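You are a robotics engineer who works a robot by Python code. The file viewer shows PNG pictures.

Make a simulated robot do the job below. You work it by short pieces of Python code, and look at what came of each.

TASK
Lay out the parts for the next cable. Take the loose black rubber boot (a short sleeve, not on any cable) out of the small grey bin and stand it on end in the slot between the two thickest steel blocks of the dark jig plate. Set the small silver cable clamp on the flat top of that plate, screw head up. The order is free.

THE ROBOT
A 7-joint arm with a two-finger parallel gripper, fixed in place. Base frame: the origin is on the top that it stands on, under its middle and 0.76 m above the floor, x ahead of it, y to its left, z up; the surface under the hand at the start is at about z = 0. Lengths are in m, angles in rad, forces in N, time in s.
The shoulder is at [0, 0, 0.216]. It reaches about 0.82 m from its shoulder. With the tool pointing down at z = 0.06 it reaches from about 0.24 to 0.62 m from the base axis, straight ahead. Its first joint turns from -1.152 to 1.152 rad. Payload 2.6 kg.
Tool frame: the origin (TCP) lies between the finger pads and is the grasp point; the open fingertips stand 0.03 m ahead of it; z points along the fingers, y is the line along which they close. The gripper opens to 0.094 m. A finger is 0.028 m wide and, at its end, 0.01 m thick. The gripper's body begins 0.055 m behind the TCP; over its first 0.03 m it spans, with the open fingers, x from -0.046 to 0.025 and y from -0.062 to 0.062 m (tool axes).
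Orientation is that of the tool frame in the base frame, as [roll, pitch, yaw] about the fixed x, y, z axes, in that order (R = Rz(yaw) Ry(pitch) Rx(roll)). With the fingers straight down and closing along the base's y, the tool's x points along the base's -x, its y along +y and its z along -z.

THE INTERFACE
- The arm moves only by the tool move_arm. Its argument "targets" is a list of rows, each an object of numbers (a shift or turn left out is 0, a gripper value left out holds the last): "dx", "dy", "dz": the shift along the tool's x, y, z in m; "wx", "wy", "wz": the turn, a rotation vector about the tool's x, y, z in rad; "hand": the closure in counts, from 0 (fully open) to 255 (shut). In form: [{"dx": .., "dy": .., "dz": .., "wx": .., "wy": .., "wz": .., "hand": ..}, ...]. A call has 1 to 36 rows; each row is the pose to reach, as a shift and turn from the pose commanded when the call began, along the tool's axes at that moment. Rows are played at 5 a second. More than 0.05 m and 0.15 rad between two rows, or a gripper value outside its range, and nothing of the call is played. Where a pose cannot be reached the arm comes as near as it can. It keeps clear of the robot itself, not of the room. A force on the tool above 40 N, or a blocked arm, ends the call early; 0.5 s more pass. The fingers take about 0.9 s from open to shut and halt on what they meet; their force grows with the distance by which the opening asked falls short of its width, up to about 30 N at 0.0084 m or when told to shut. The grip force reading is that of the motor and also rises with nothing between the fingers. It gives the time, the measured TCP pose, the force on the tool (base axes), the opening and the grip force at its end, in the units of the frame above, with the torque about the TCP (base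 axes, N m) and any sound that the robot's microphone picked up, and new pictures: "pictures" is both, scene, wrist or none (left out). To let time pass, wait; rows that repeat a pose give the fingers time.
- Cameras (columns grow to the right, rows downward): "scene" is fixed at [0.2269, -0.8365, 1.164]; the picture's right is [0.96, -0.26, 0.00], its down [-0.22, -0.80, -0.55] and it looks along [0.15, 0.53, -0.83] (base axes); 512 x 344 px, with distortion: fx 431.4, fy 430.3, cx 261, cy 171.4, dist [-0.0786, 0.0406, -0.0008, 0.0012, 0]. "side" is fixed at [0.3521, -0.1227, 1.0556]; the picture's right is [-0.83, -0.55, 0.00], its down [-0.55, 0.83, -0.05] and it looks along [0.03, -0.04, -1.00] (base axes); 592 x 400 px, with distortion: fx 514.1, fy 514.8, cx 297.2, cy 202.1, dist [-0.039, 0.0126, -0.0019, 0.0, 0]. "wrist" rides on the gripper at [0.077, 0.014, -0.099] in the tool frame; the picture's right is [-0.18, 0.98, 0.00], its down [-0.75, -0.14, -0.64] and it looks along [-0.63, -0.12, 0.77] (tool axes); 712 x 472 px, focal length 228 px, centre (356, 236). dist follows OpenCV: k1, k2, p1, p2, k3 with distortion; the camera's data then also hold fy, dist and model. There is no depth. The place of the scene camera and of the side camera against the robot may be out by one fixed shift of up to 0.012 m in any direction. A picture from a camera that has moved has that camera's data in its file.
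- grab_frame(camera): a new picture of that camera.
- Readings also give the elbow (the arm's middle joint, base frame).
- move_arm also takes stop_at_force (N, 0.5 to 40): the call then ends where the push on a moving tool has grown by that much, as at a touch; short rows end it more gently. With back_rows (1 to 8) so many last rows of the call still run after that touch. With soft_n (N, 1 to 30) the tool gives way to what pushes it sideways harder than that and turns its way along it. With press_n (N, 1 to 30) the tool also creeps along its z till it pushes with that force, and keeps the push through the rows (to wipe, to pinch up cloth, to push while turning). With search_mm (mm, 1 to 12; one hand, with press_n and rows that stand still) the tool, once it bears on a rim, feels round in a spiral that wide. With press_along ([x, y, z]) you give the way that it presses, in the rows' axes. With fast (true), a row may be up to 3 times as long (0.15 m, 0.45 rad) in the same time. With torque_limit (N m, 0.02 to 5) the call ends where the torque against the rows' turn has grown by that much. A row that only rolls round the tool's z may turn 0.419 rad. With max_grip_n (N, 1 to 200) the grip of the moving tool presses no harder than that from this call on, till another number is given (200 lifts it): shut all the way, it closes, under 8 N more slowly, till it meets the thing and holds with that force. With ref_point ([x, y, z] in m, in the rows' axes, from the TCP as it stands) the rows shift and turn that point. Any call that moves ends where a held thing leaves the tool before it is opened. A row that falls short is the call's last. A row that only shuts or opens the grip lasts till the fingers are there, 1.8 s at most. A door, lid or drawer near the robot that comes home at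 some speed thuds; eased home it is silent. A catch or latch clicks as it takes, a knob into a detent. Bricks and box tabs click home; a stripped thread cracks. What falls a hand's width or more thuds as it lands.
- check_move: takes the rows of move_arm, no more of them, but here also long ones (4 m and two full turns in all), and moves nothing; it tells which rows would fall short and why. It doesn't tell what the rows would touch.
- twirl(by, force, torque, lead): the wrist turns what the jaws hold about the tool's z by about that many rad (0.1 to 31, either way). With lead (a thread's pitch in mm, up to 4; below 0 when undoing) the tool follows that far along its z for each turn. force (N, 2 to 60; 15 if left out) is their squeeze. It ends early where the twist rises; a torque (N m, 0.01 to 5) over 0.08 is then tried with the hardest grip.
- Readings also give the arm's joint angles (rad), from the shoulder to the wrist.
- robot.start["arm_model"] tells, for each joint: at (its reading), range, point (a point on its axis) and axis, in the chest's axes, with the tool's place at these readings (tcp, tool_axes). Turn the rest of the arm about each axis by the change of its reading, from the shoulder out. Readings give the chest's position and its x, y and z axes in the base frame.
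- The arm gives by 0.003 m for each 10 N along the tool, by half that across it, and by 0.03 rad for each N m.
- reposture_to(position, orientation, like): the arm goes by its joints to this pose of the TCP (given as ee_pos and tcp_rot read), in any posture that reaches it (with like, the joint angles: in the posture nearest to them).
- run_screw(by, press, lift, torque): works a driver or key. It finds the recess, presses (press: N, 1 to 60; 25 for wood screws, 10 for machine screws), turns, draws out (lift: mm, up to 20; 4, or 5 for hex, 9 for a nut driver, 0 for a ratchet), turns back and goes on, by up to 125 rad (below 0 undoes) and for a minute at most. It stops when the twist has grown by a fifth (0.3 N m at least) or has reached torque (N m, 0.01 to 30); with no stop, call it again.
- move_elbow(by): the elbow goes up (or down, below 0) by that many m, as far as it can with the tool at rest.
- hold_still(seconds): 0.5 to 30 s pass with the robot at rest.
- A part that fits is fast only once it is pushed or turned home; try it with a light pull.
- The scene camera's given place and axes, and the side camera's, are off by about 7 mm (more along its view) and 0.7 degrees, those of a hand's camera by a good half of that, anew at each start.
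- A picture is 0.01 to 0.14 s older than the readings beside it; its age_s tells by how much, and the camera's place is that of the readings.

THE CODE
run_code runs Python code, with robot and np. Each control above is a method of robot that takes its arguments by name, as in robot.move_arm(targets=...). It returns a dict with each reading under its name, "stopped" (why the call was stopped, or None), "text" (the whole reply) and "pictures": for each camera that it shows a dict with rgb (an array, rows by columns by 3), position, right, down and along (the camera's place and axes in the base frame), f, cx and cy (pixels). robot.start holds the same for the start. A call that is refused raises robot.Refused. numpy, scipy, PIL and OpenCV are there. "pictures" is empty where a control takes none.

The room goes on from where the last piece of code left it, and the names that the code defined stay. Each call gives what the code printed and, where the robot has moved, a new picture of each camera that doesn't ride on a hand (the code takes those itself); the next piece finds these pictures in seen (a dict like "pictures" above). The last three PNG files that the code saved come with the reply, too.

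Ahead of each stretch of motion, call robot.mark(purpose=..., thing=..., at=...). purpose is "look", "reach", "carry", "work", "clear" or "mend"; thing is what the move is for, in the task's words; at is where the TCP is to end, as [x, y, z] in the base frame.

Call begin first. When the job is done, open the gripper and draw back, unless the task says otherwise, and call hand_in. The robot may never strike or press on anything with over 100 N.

Request:
begin()

```text
The code runs in /workdir/runs/start0.
t: 0.0
ee_pos: [0.2358, -0.2974, 0.3135]
tcp_rot: [3.141, 0.001, 3.141]
force: [-0.4, -0.3, 0.3]
torque: [0.0, 0.01, 0.01]
grip_width: 0.0941
grip_force: 0.0
joint angles: [0.862, 0.138, -0.042, 1.541, -0.539, 1.761, -1.45]
elbow: [0.047, -0.0538, 0.5183]
chest position: [0.0004, -0.0003, 0.2167]
chest axes: [[1.0, 0.0, 0.0], [0.0, 1.0, 0.0], [0.0, 0.0, 1.0]]
at 0 s; pictures: scene, side
```

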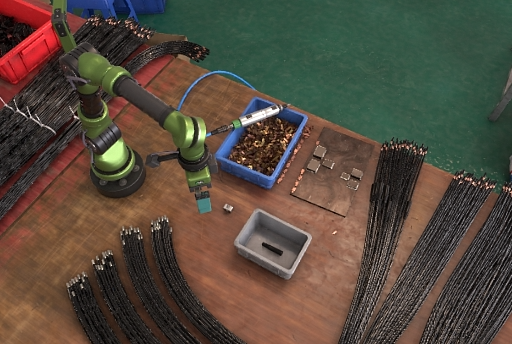

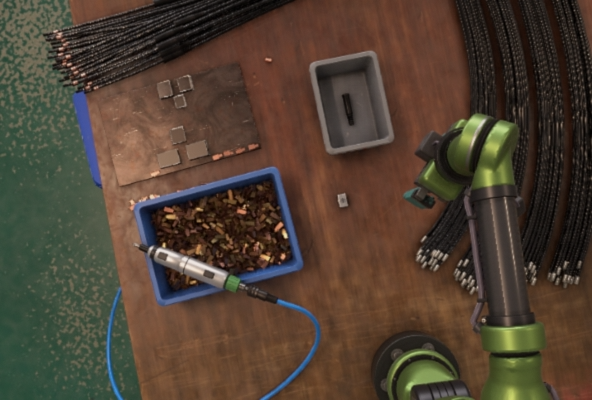

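```python
import numpy as np, cv2
from PIL import Image
print(robot.start.keys())
for k,v in robot.start['pictures'].items():
    print(k,{a:b for a,b in v.items() if a!='rgb'})
print(robot.start['arm_model'])
print(robot.start['text'] if 'text' in robot.start else '')
w=robot.grab_frame(camera='wrist')
print(w.keys())
print(w['text'])
for k,v in w['pictures'].items():
    print(k,{a:b for a,b in v.items() if a!='rgb'})
Image.fromarray(w['pictures']['wrist']['rgb']).resize((1424,944),Image.LANCZOS).save('w0.png')
def crop(rgb,x0,y0,x1,y1,s,name):
    Image.fromarray(rgb[y0:y1,x0:x1]).resize(((x1-x0)*s,(y1-y0)*s),Image.BICUBIC).save(name)
P=robot.start['pictures']
crop(P['scene']['rgb'],200,110,400,290,6,'sc.png')
crop(P['side']['rgb'],80,30,410,230,4,'sd.png')
```

```text
dict_keys(['stopped', 'text', 't', 'ee_pos', 'tcp_rot', 'force', 'torque', 'grip_width', 'grip_force', 'joint angles', 'elbow', 'chest position', 'chest axes', 'pictures', 'arm_model'])
scene {'position': array([ 0.2269, -0.8365,  1.164 ]), 'right': array([ 0.9646, -0.2638,  0.    ]), 'down': array([-0.2197, -0.8033, -0.5536]), 'along': array([ 0.146 ,  0.534 , -0.8328]), 'f': 431.4, 'cx': 261.0, 'cy': 171.4, 'fy': 430.3, 'dist': array([-0.0786,  0.0406, -0.0008,  0.0012,  0.    ]), 'model': 'radial', 'age_s': 0.099}
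wrist {'position': array([ 0.1602, -0.2842,  0.413 ]), 'right': array([ 1.843e-01,  9.829e-01, -8.000e-04]), 'down': array([ 0.7534, -0.1407,  0.6423]), 'along': array([ 0.6313, -0.119 , -0.7664]), 'f': 228.0, 'cx': 356.0, 'cy': 236.0, 'age_s': 0.081}
side {'position': array([ 0.3521, -0.1227,  1.0556]), 'right': array([-0.8349, -0.5504,  0.    ]), 'down': array([-0.5498,  0.834 , -0.0457]), 'along': array([ 0.0251, -0.0381, -0.999 ]), 'f': 514.1, 'cx': 297.2, 'cy': 202.1, 'fy': 514.8, 'dist': array([-0.039 ,  0.0126, -0.0019,  0.    ,  0.    ]), 'model': 'radial', 'age_s': 0.105}
{'at': [0.86237, 0.13718, -0.04259, 1.54165, -0.53913, 1.76191, -1.45002], 'range': [[-1.11701, 1.11701], [-1.46608, 2.05949], [-2.56563, 2.56563], [0.03491, 2.56563], [-2.86234, 2.86234], [-2.86234, 2.86234], [-3.00197, 3.00197]], 'point': [[0.0, 0.0, -0.116], [0.0, 0.0, 0.0], [0.0083, -0.0097, 0.0921], [0.0446, -0.0538, 0.3033], [0.1075, -0.1337, 0.3203], [0.2369, -0.2985, 0.2976], [0.2369, -0.2985, 0.2326]], 'axis': [[0.0, 0.0, -1.0], [0.7594, 0.6507, 0.0], [0.089, -0.1038, 0.9906], [0.7861, 0.6181, -0.0058], [0.614, -0.7819, -0.1077], [0.8596, 0.1042, -0.5002], [0.0, -0.0001, -1.0]], 'slides': [False, False, False, False, False, False, False], 'tcp': [0.2369, -0.2985, 0.0976], 'tool_axes': [[-1.0, -0.0001, 0.0], [-0.0001, 1.0, -0.0001], [0.0, -0.0001, -1.0]]}
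t: 0.0
ee_pos: [0.2358, -0.2974, 0.3135]
tcp_rot: [3.141, 0.001, 3.141]
force: [-0.4, -0.3, 0.3]
torque: [0.0, 0.01, 0.01]
grip_width: 0.0941
grip_force: 0.0
joint angles: [0.862, 0.138, -0.042, 1.541, -0.539, 1.761, -1.45]
elbow: [0.047, -0.0538, 0.5183]
chest position: [0.0004, -0.0003, 0.2167]
chest axes: [[1.0, 0.0, 0.0], [0.0, 1.0, 0.0], [0.0, 0.0, 1.0]]
dict_keys(['stopped', 'text', 'taken', 'pictures'])
taken
wrist {'position': array([ 0.1602, -0.2842,  0.413 ]), 'right': array([ 1.843e-01,  9.829e-01, -8.000e-04]), 'down': array([ 0.7534, -0.1407,  0.6423]), 'along': array([ 0.6313, -0.119 , -0.7664]), 'f': 228.0, 'cx': 356.0, 'cy': 236.0, 'age_s': 0.081}
at 0 s; pictures: w0.png, sc.png, sd.png
```

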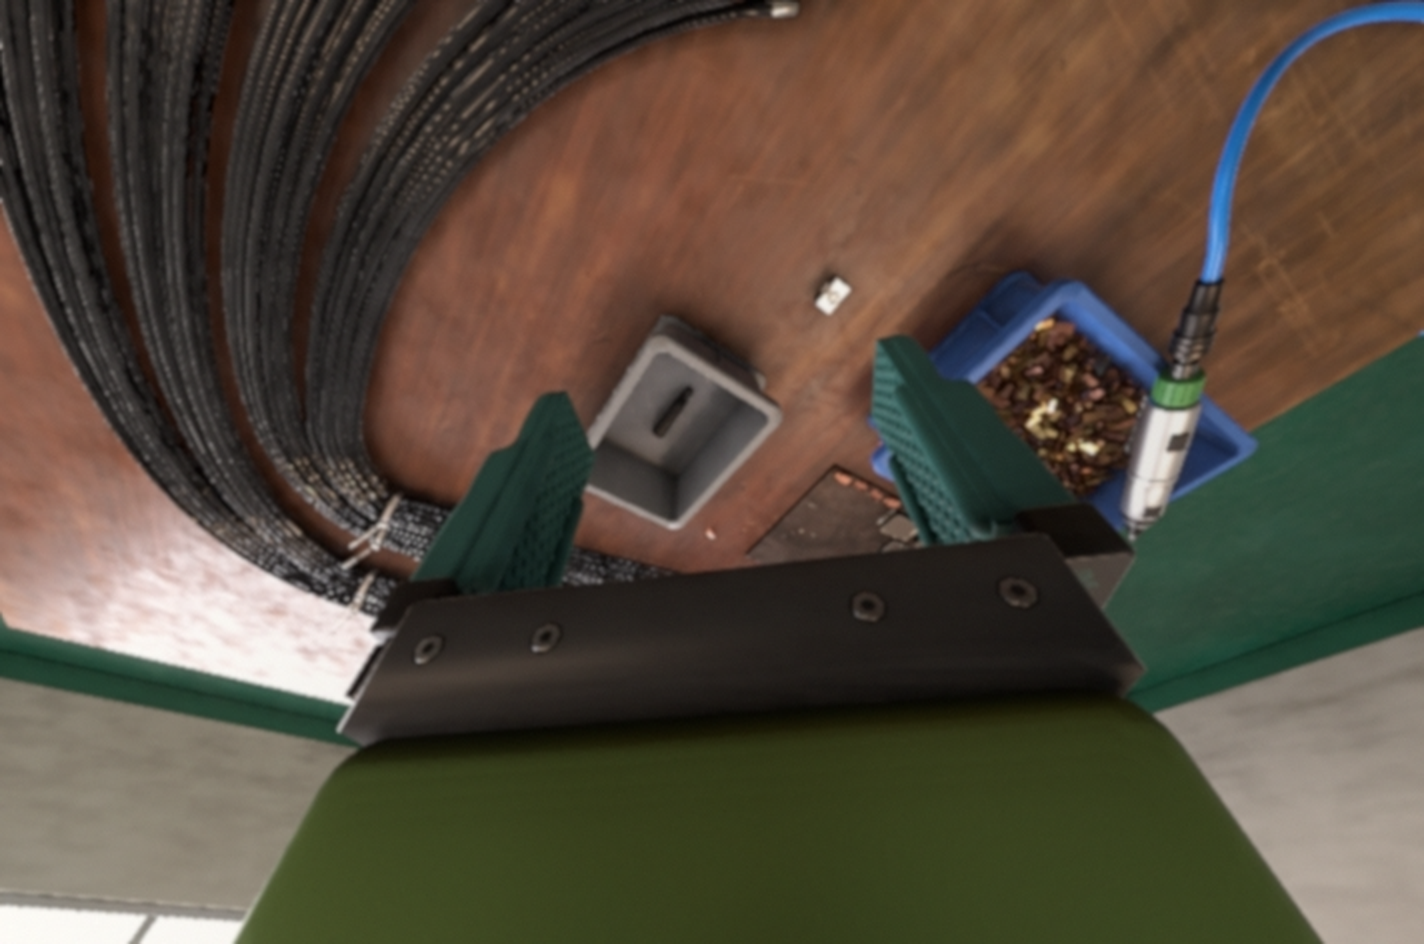

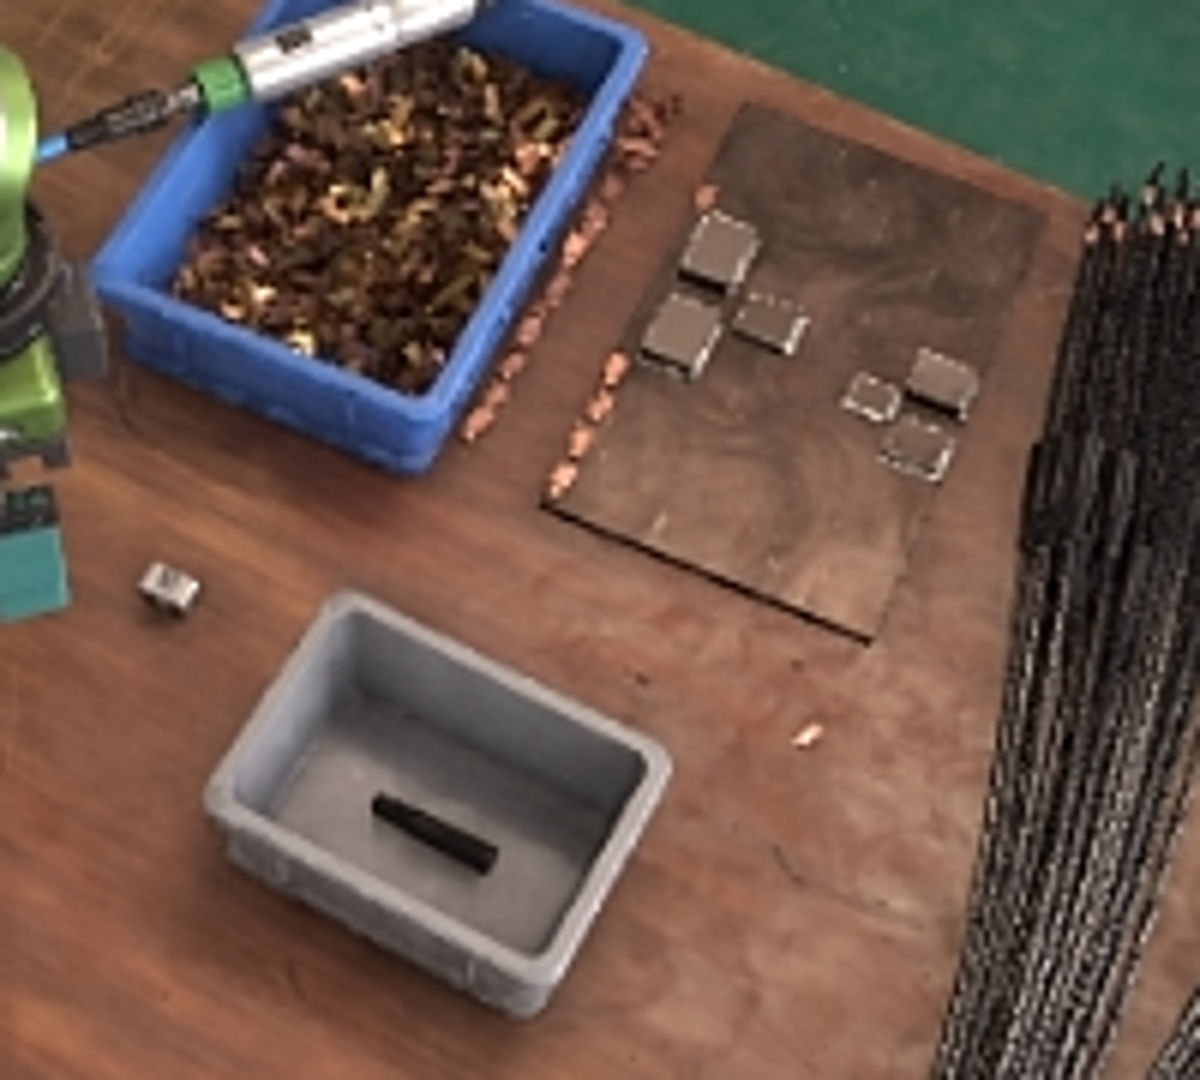

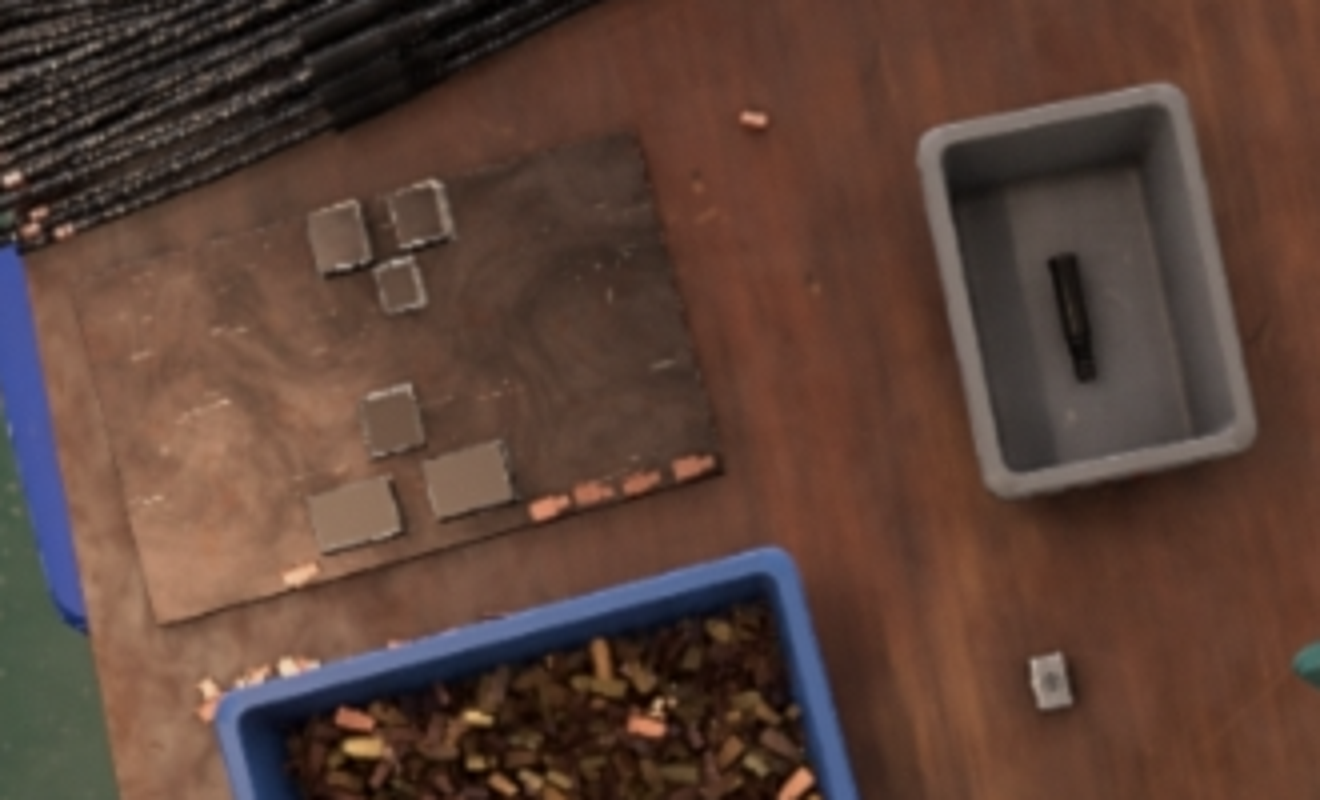

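```python
from scipy.spatial.transform import Rotation as Rot
def camK(c):
    K=np.array([[c['f'],0,c['cx']],[0,c.get('fy',c['f']),c['cy']],[0,0,1.]])
    d=np.array(c.get('dist',np.zeros(5)),float)
    R=np.array([c['right'],c['down'],c['along']])
    return K,d,R,np.array(c['position'])
def ray(c,u,v):
    K,d,R,p=camK(c)
    n=cv2.undistortPoints(np.array([[[u,v]]],float),K,d)[0,0]
    r=R.T@np.array([n[0],n[1],1.]); return p,r/np.linalg.norm(r)
def onz(c,u,v,z):
    p,r=ray(c,u,v); return p+r*(z-p[2])/r[2]
def proj(c,X):
    K,d,R,p=camK(c)
    X=np.atleast_2d(X).astype(float)
    Xc=(X-p)@R.T
    return cv2.projectPoints(Xc,np.zeros(3),np.zeros(3),K,d)[0][:,0]
def tri(obs):
    A=np.zeros((3,3));b=np.zeros(3);L=[]
    for c,u,v in obs:
        p,r=ray(c,u,v);M=np.eye(3)-np.outer(r,r);A+=M;b+=M@p;L.append((p,M))
    X=np.linalg.solve(A,b)
    return X,[round(float(np.linalg.norm(M@(X-p))),4) for p,M in L]
from PIL import ImageDraw
def cropg(c,x0,y0,x1,y1,s,name,step=10,gam=1.0,pts=None,grid=True):
    rgb=c['rgb'] if isinstance(c,dict) else c
    a=(255*(rgb[y0:y1,x0:x1]/255.)**gam).astype(np.uint8)
    im=Image.fromarray(a).resize(((x1-x0)*s,(y1-y0)*s),Image.BICUBIC)
    d=ImageDraw.Draw(im)
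    if grid:
        for x in range((x0//step+1)*step,x1,step):
            X=(x-x0+.5)*s; d.line([(X,0),(X,8)],fill=(255,255,0)); d.text((X+2,8),str(x),fill=(255,255,0))
        for y in range((y0//step+1)*step,y1,step):
            Y=(y-y0+.5)*s; d.line([(0,Y),(8,Y)],fill=(255,255,0)); d.text((10,Y-5),str(y),fill=(255,255,0))
    if pts is not None:
        for u,v in pts:
            X=(u-x0+.5)*s;Y=(v-y0+.5)*s
            d.ellipse([X-2,Y-2,X+2,Y+2],fill=(0,255,255))
    im.save(name)
np.set_printoptions(precision=4,suppress=True)
S0=P['scene'];D0=P['side'];W0=w['pictures']['wrist']
a=robot.grab_frame(camera='side')['pictures']['side']['rgb'].astype(float)
print(np.abs(a-D0['rgb']).mean())
cropg(S0,295,135,370,200,16,'a.png',gam=0.8)
cropg(D0,145,65,225,180,11,'b.png',gam=0.8)
cropg(D0,300,40,405,215,7,'c.png',gam=0.7)
```

```text
0.8010810810810811
at 0 s; pictures: a.png, b.png, c.png
```

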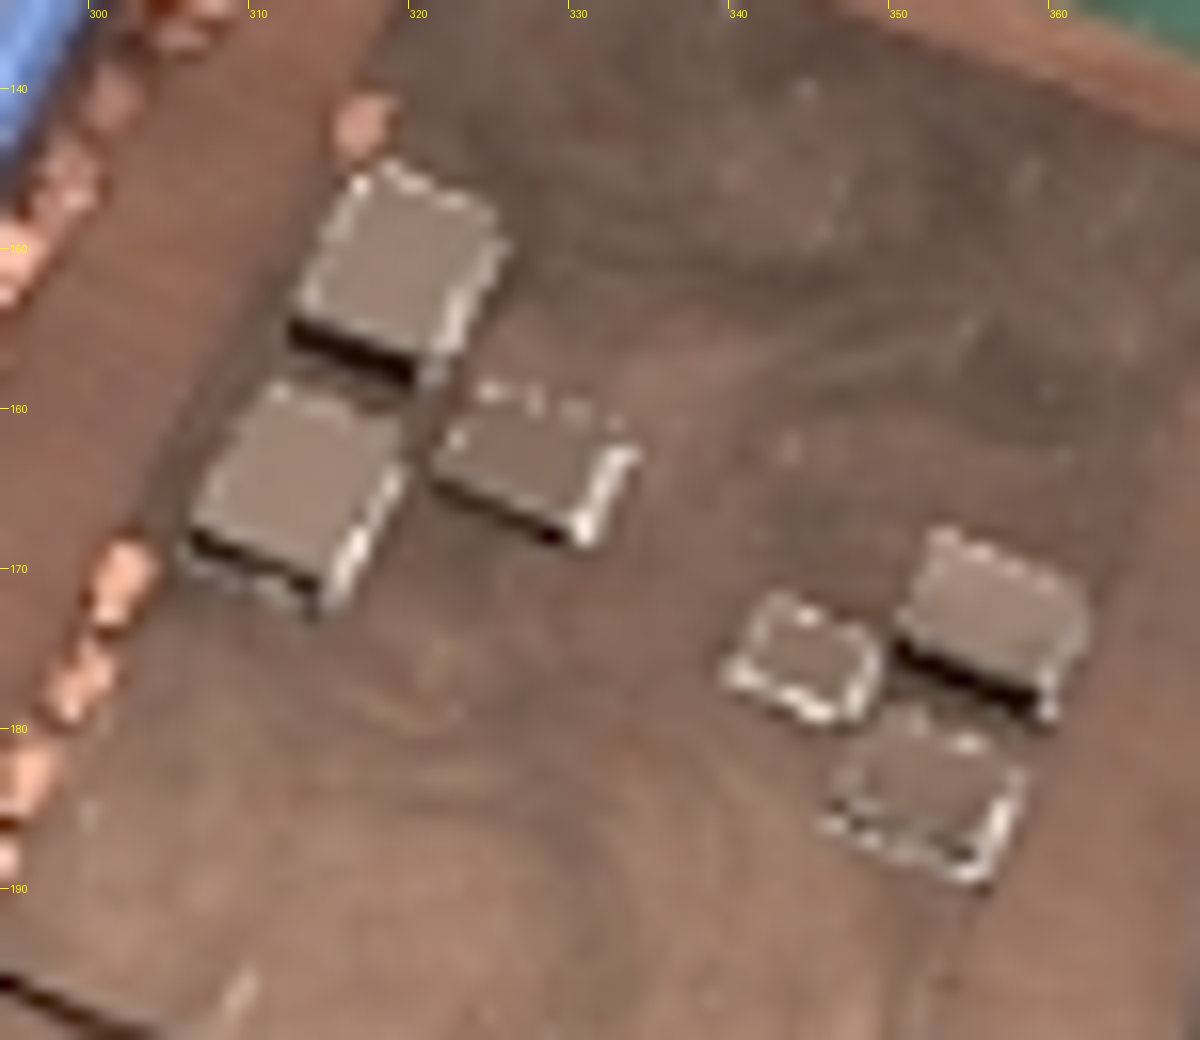

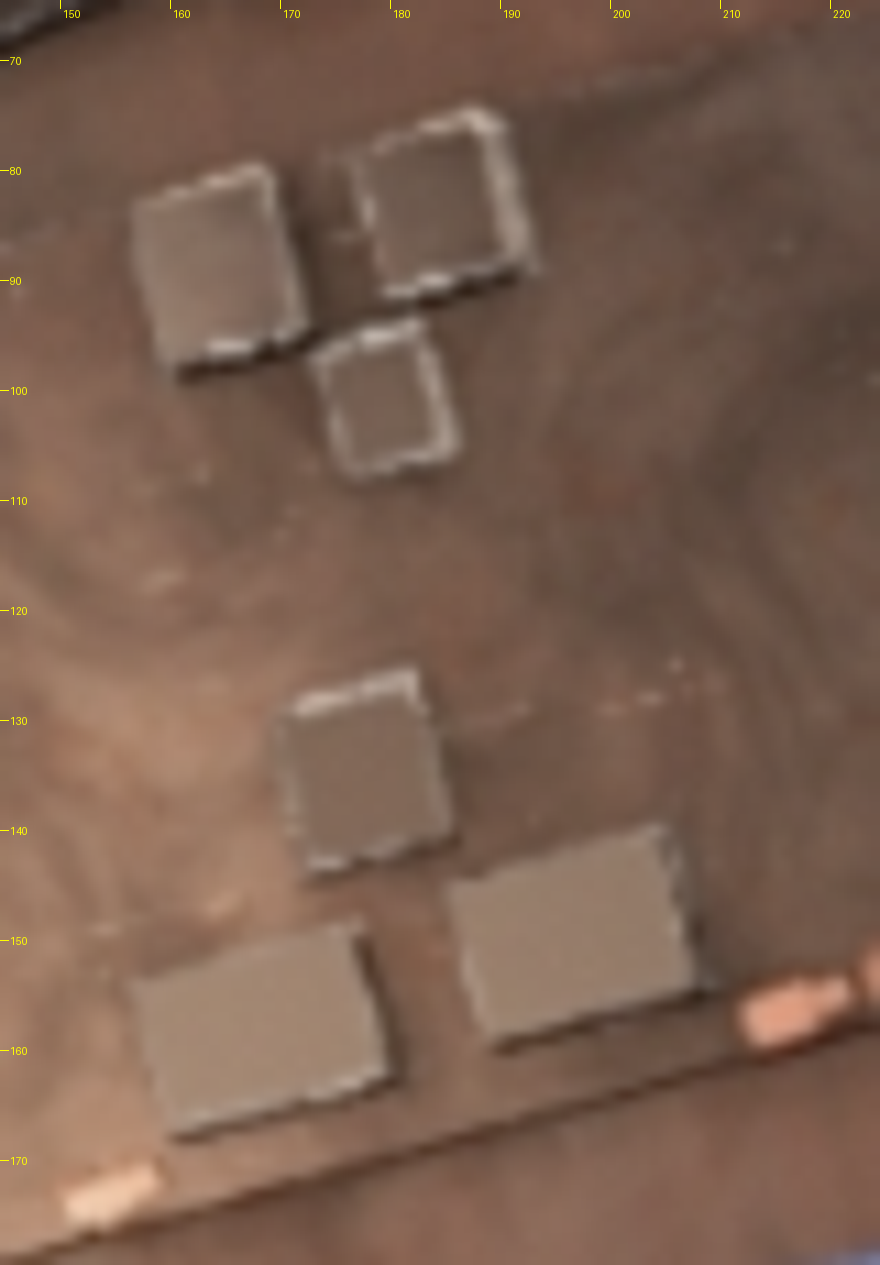

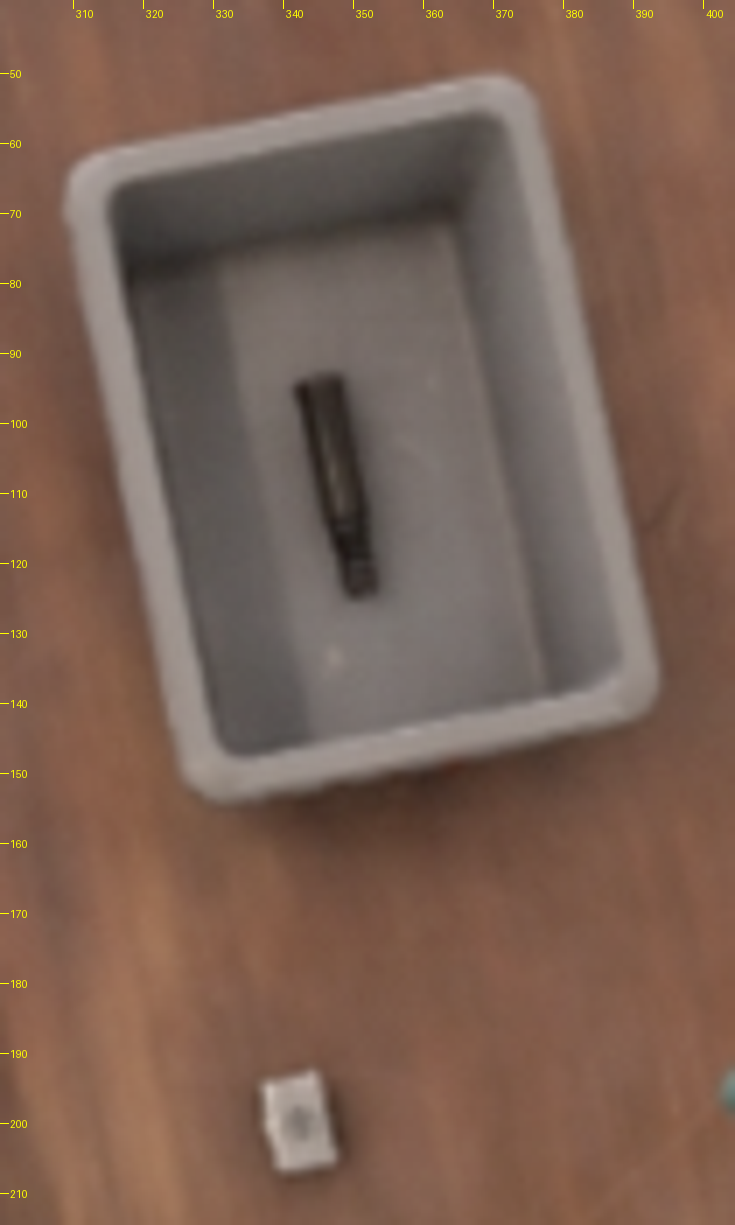

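```python
cropg(S0,225,200,320,285,12,'a.png',gam=0.7)
cropg(W0,290,130,440,285,7,'b.png',gam=0.7)
cropg(S0,215,195,243,220,30,'c.png',gam=1,step=5)
for n,(a,b) in {'A1':((156.5,154),(325.5,148)),'A2':((177,148.3),(322,157)),'A3':((179.8,162),(312.8,154)),'A4':((160,167.3),(318.5,144.5)),
 'B1':((185,145),(319.5,161.5)),'B2':((204.5,139.5),(315,170.5)),'B3':((207.5,154),(306.5,167.5)),'B4':((189,159),(311.5,158.5)),
 'clamp':((342.3,199.8),(227.8,206.8)),'copper':((267.8,59.5),(334,232)),'plate1':((259.5,148),(290.3,193.5)),'plate2':((238.5,63),(345.5,215.5))}.items():
    print(n,tri([(D0,*a),(S0,*b)]), onz(D0,*a,0.01))
```

```text
A1 (array([ 0.6551, -0.0866,  0.0466]), [0.0068, 0.0068]) [ 0.6734 -0.086   0.01  ]
A2 (array([ 0.6293, -0.1185,  0.0478]), [0.0047, 0.0047]) [ 0.6447 -0.1189  0.01  ]
A3 (array([ 0.6075, -0.0988,  0.0467]), [0.0069, 0.0069]) [ 0.6241 -0.0987  0.01  ]
A4 (array([ 0.6355, -0.0688,  0.0486]), [0.0053, 0.0053]) [ 0.652  -0.0673  0.01  ]
B1 (array([ 0.6179, -0.1324,  0.0471]), [0.0066, 0.0066]) [ 0.6348 -0.1336  0.01  ]
B2 (array([ 0.5916, -0.1626,  0.0493]), [0.0062, 0.0062]) [ 0.6076 -0.165   0.01  ]
B3 (array([ 0.5714, -0.1421,  0.0447]), [0.0065, 0.0065]) [ 0.5858 -0.1436  0.01  ]
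B4 (array([ 0.597 , -0.1138,  0.0455]), [0.0059, 0.0059]) [ 0.6118 -0.1142  0.01  ]
clamp (array([ 0.3005, -0.2134,  0.0411]), [0.0052, 0.0052]) [ 0.3042 -0.217   0.01  ]
copper (array([ 0.5802, -0.369 ,  0.03  ]), [0.0062, 0.0062]) [ 0.5911 -0.3749  0.01  ]
plate1 (array([ 0.4962, -0.2102,  0.0276]), [0.005, 0.005]) [ 0.5037 -0.2125  0.01  ]
plate2 (array([ 0.6273, -0.3298,  0.0356]), [0.0033, 0.0033]) [ 0.6376 -0.3355  0.01  ]
at 0 s; pictures: a.png, b.png, c.png
```

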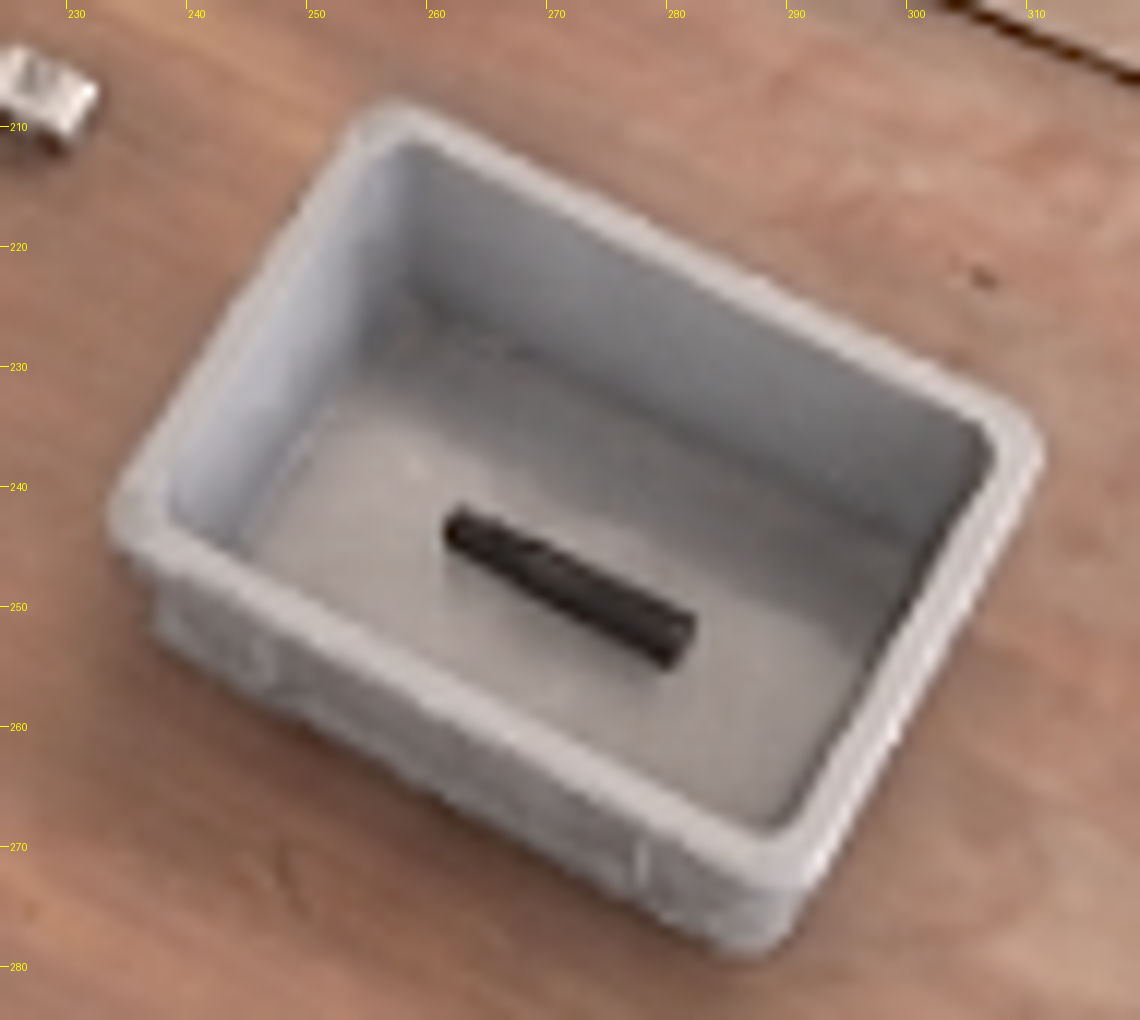

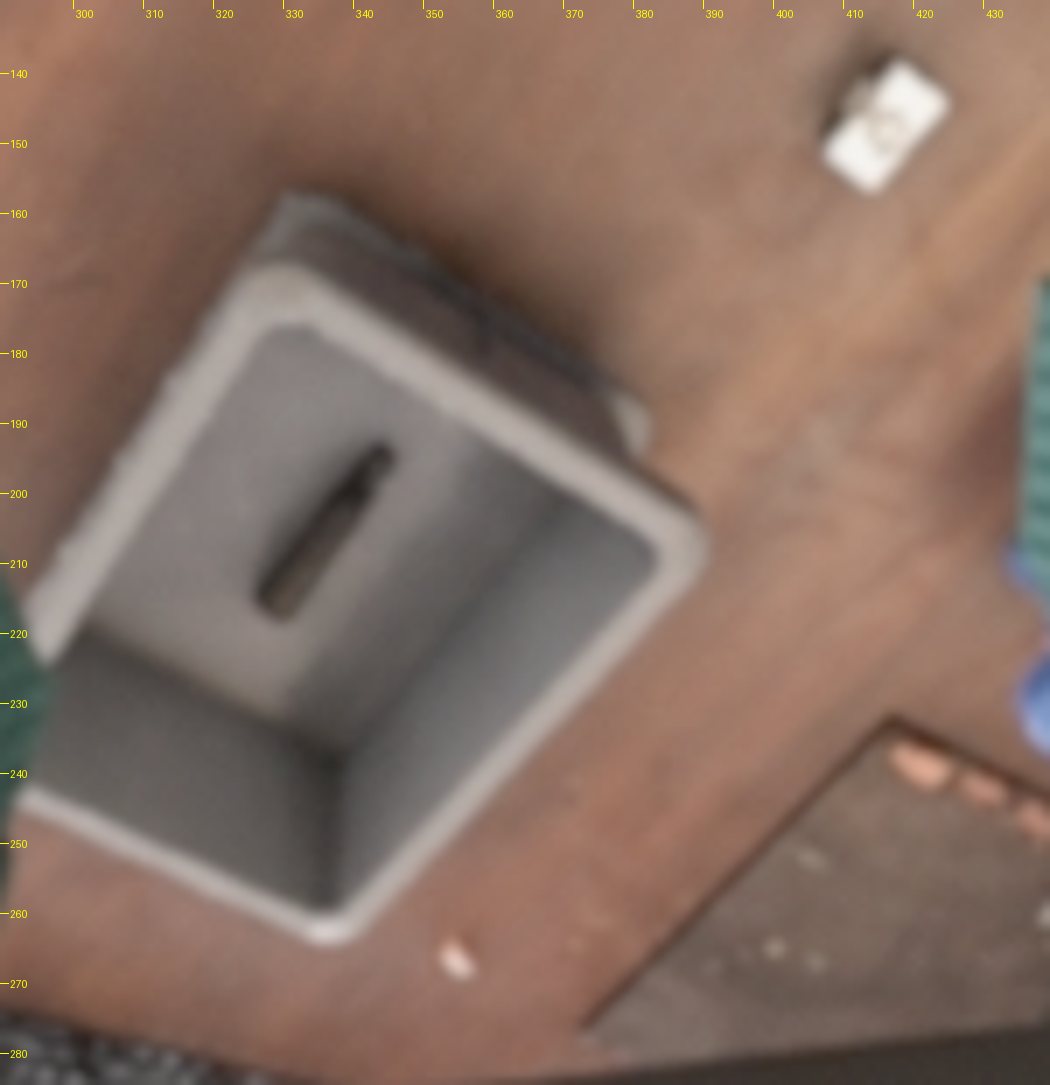

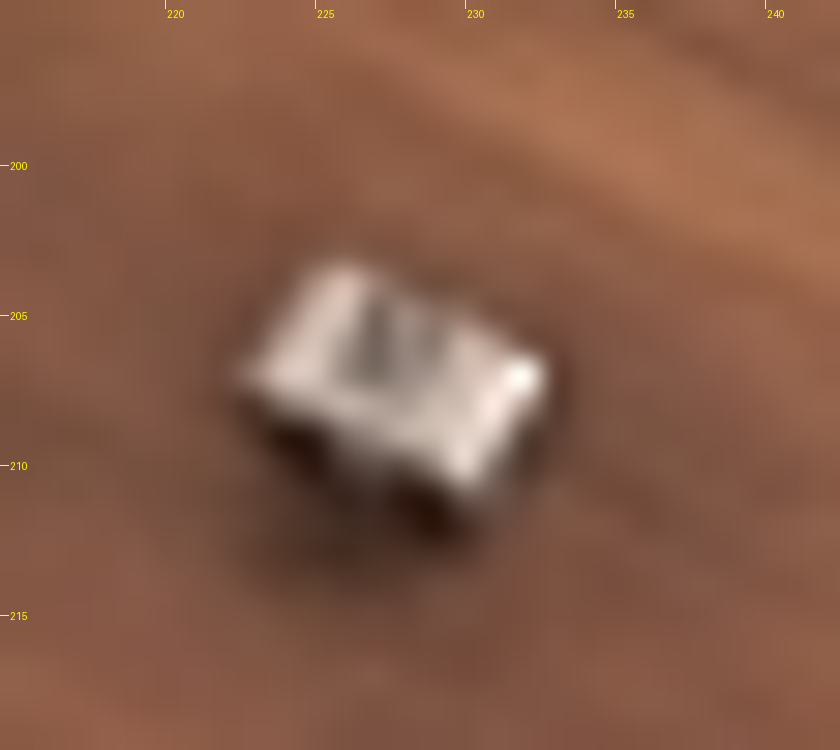

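```python
from scipy.optimize import least_squares
def poseof(r):
    return np.array(r['ee_pos'],float), Rot.from_euler('xyz',r['tcp_rot']).as_matrix()
CAM={'S':S0,'D':D0,'W0':W0}
TOOL={'W0':poseof(robot.start)}
def adj(name,par):
    c=dict(CAM[name]); R=np.array([c['right'],c['down'],c['along']])
    U,_,Vt=np.linalg.svd(R);R=U@Vt
    k=name[0]; q=par[k]
    R2=Rot.from_rotvec(q[3:6]).as_matrix()@R
    c['position']=np.array(c['position'])+R.T@q[:3]
    if name in par:
        e=par[name]; R2=Rot.from_rotvec(e[3:6]).as_matrix()@R2; c['position']=c['position']+e[:3]
    c['right'],c['down'],c['along']=R2
    return c
OBS={
 'copper':{'D':(267.8,59.5),'S':(334,232),'W0':(354.7,266.6)},
 'cl1':{'D':(337,194.3),'S':(232.8,206.8),'W0':(414,157.3)},
 'cl2':{'D':(345,192.5),'S':(230,211),'W0':(406.8,151.5)},
 'cl3':{'D':(347.7,205.5),'S':(222.5,207),'W0':(418,137.7)},
 'cl4':{'D':(339.3,207),'S':(225.6,203),'W0':(425.5,144)},
 'bootW':{'D':(345.2,93.3),'S':(281.3,253),'W0':(327.8,216.5)},
 'bootN':{'D':(351.2,124.7),'S':(262.2,243.3),'W0':(344.8,193.8)},
 'rim1':{'D':(312.8,64.3),'S':(309.3,236),'W0':(336.3,262.8)},
 'rim3':{'D':(390.5,138.8),'S':(236,243),'W0':(329.5,171.3)},
 'rim4':{'D':(329.3,150),'S':(257.8,209.5),'W0':(387,208)},
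 'rim2':{'D':(372.8,54),'S':(289,272)},
 'plate1':{'D':(259.5,148),'S':(290.3,193.5),'W0':(416.7,232.8)},
 'plate2':{'D':(238.5,63),'S':(345.5,215.5),'W0':(373,277)},
 'A1':{'D':(156.5,154),'S':(325.8,147.8)},'A2':{'D':(177,148.3),'S':(322,157)},'A3':{'D':(179.8,162),'S':(312.8,154)},'A4':{'D':(160,167.3),'S':(318.5,144.5)},
 'B1':{'D':(185,145),'S':(319.5,161.5)},'B2':{'D':(204.5,139.5),'S':(315,170.5)},'B3':{'D':(207.5,154),'S':(306.5,167.5)},'B4':{'D':(189,159),'S':(311.5,158.5)},
}
ZP={'copper':(0.003,0.002),'bootW':(0.010,0.003),'plate1':(0.006,0.004),'plate2':(0.006,0.004)}
def BA(verbose=True):
    names=list(OBS); wn=[n for n in CAM if n[0]=='W']
    X0=np.array([tri([(CAM[c],*uv) for c,uv in OBS[n].items()])[0] for n in names])
    keys=['S','D','W']+wn
    def unpack(x):
        par={k:x[6*i:6*i+6] for i,k in enumerate(keys)}
        return par,x[6*len(keys):].reshape(-1,3)
    def res(x,det=False):
        par,X=unpack(x); r=[];info=[]
        for cn in CAM:
            c=adj(cn,par); idx=[i for i,n in enumerate(names) if cn in OBS[n]]
            if not idx: continue
            e=proj(c,X[idx])-np.array([OBS[names[i]][cn] for i in idx])
            r+=list(e.ravel()/(0.7 if cn[0]=='W' else 0.5))
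            info+=[(cn,names[i],np.round(ee,1)) for i,ee in zip(idx,e) if np.linalg.norm(ee)>1.3]
        for k in 'SD': r+=list(par[k][:3]/0.008)+list(par[k][3:]/0.009)
        r+=list(par['W'][:3]/0.003)+list(par['W'][3:]/0.005)
        for k in wn: r+=list(par[k][:3]/0.0005)+list(par[k][3:]/0.0015)
        for n,(z,s) in ZP.items():
            if n in names: r.append((X[names.index(n),2]-z)/s)
        if det: return info
        return np.array(r)
    s=least_squares(res,np.r_[np.zeros(6*len(keys)),X0.ravel()],loss='soft_l1',f_scale=2,x_scale=0.01)
    par,X=unpack(s.x)
    if verbose:
        print('cost',s.cost); 
        for k in 'SDW': print(k,par[k])
        print(res(s.x,True))
        for n,x in zip(names,X): print(n,x)
    return par,dict(zip(names,X))
par,PT=BA()
cropg(S0,140,95,235,225,8,'a.png',gam=0.7)
cropg(D0,395,105,530,225,8,'b.png',gam=0.7)
```

```text
cost 12.833673200607606
S [-0.002  -0.0073 -0.0022  0.0011 -0.0071 -0.0017]
D [ 0.0006 -0.0012  0.0001  0.0033  0.0054 -0.0005]
W [ 0.0008 -0.0009  0.0002 -0.0009 -0.0023  0.0003]
[]
copper [ 0.5981 -0.3671  0.0031]
cl1 [ 0.3262 -0.2104  0.0174]
cl2 [ 0.3144 -0.2223  0.0165]
cl3 [ 0.2953 -0.203   0.0162]
cl4 [ 0.3079 -0.1911  0.0158]
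bootW [ 0.4246 -0.3929  0.0121]
bootN [ 0.3797 -0.3465  0.0084]
rim1 [ 0.5034 -0.3897  0.0753]
rim3 [ 0.301  -0.352   0.0717]
rim4 [ 0.3868 -0.269   0.072 ]
rim2 [ 0.4179 -0.472   0.0707]
plate1 [ 0.5116 -0.2045  0.0035]
plate2 [ 0.6458 -0.3265  0.0066]
A1 [ 0.6779 -0.0769  0.0181]
A2 [ 0.6496 -0.1098  0.0193]
A3 [ 0.6284 -0.0896  0.0182]
A4 [ 0.6568 -0.0585  0.0195]
B1 [ 0.6387 -0.1242  0.0189]
B2 [ 0.611  -0.1553  0.0219]
B3 [ 0.5905 -0.1342  0.0172]
B4 [ 0.6168 -0.105   0.0174]
at 0 s; pictures: a.png, b.png
```

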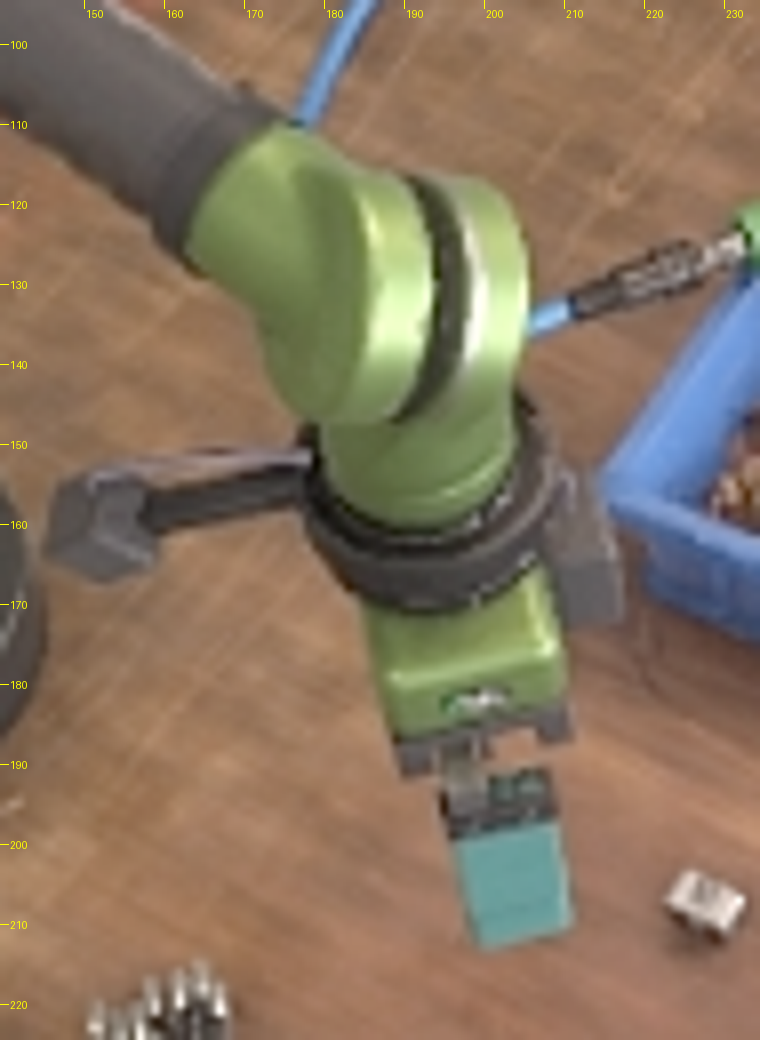

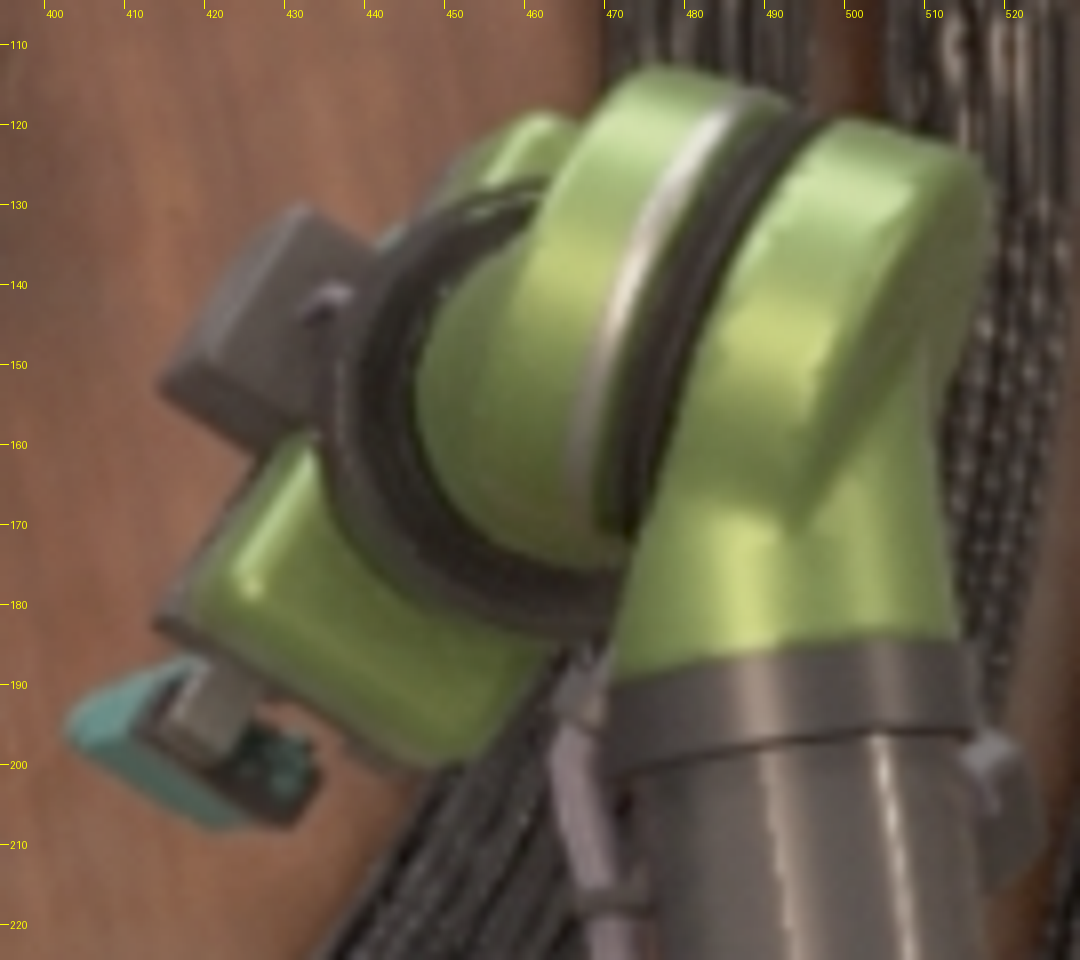

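```python
p0,R0=poseof(robot.start)
pts=[]
for sy in (-1,1):
    for sx in (-1,1):
        pts+=[[sx*0.014,sy*0.047,0.03],[sx*0.014,sy*0.057,0.03],[sx*0.025,sy*0.062,-0.055],[-0.046,sy*0.018,-0.075],[-0.046,sy*0.018,-0.11]]
pts+=[[0.077,0.014,-0.099],[0,0,-0.2]]
pw=np.array(pts)@R0.T+p0
cropg(S0,140,95,235,225,8,'a.png',gam=0.7,pts=proj(adj('S',par),pw))
cropg(D0,395,105,530,225,8,'b.png',gam=0.7,pts=proj(adj('D',par),pw))
cropg(W0,190,140,580,390,3,'c.png',gam=0.7,step=20,pts=proj(adj('W0',par),pw))

def Rtool(az,tilt,cam_up):
    # fingers lean toward azimuth az by tilt from straight down
    az=np.radians(az);t=np.radians(tilt)
    h=np.array([np.cos(az),np.sin(az),0]);Z=np.array([0,0,1.])
    z=np.sin(t)*h-np.cos(t)*Z
    x=np.cos(t)*h+np.sin(t)*Z
    if not cam_up: x=-x
    return np.array([x,np.cross(z,x),z]).T
def rows_from(poses,base):
    p,R=base;rows=[]
    for q in poses:
        d=R.T@(np.array(q[0])-p); wv=Rot.from_matrix(R.T@q[1]).as_rotvec()
        r=dict(dx=d[0],dy=d[1],dz=d[2],wx=wv[0],wy=wv[1],wz=wv[2])
        if len(q)>2 and q[2] is not None: r['hand']=q[2]
        rows.append({k:float(v) for k,v in r.items()})
    return rows
def tipto(pt,R,ahead): return np.array(pt)-R[:,2]*ahead
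Rc=Rtool(-46,12,False);Rp=Rtool(-41,12,False);Rb=Rtool(-46,25,False);Rs=Rtool(52,65,True)
plan=[(tipto([0.311,-0.207,0.008],Rc,.025),Rc),([0.33,-0.22,0.15],Rc),([0.59,-0.24,0.13],Rp),(tipto([0.60,-0.235,0.014],Rp,.025),Rp),([0.55,-0.28,0.14],Rp),
 ([0.38,-0.35,0.14],Rb),(tipto([0.395,-0.362,0.01],Rb,.02),Rb),([0.38,-0.35,0.16],Rb),([0.55,-0.2,0.16],Rs),(tipto([0.633,-0.107,0.05],Rs,.02),Rs)]
print(robot.check_move(targets=rows_from(plan,(p0,R0)))['text'])
```

```text
every row is in reach
at 0 s; pictures: scene, side, a.png, b.png, c.png
```

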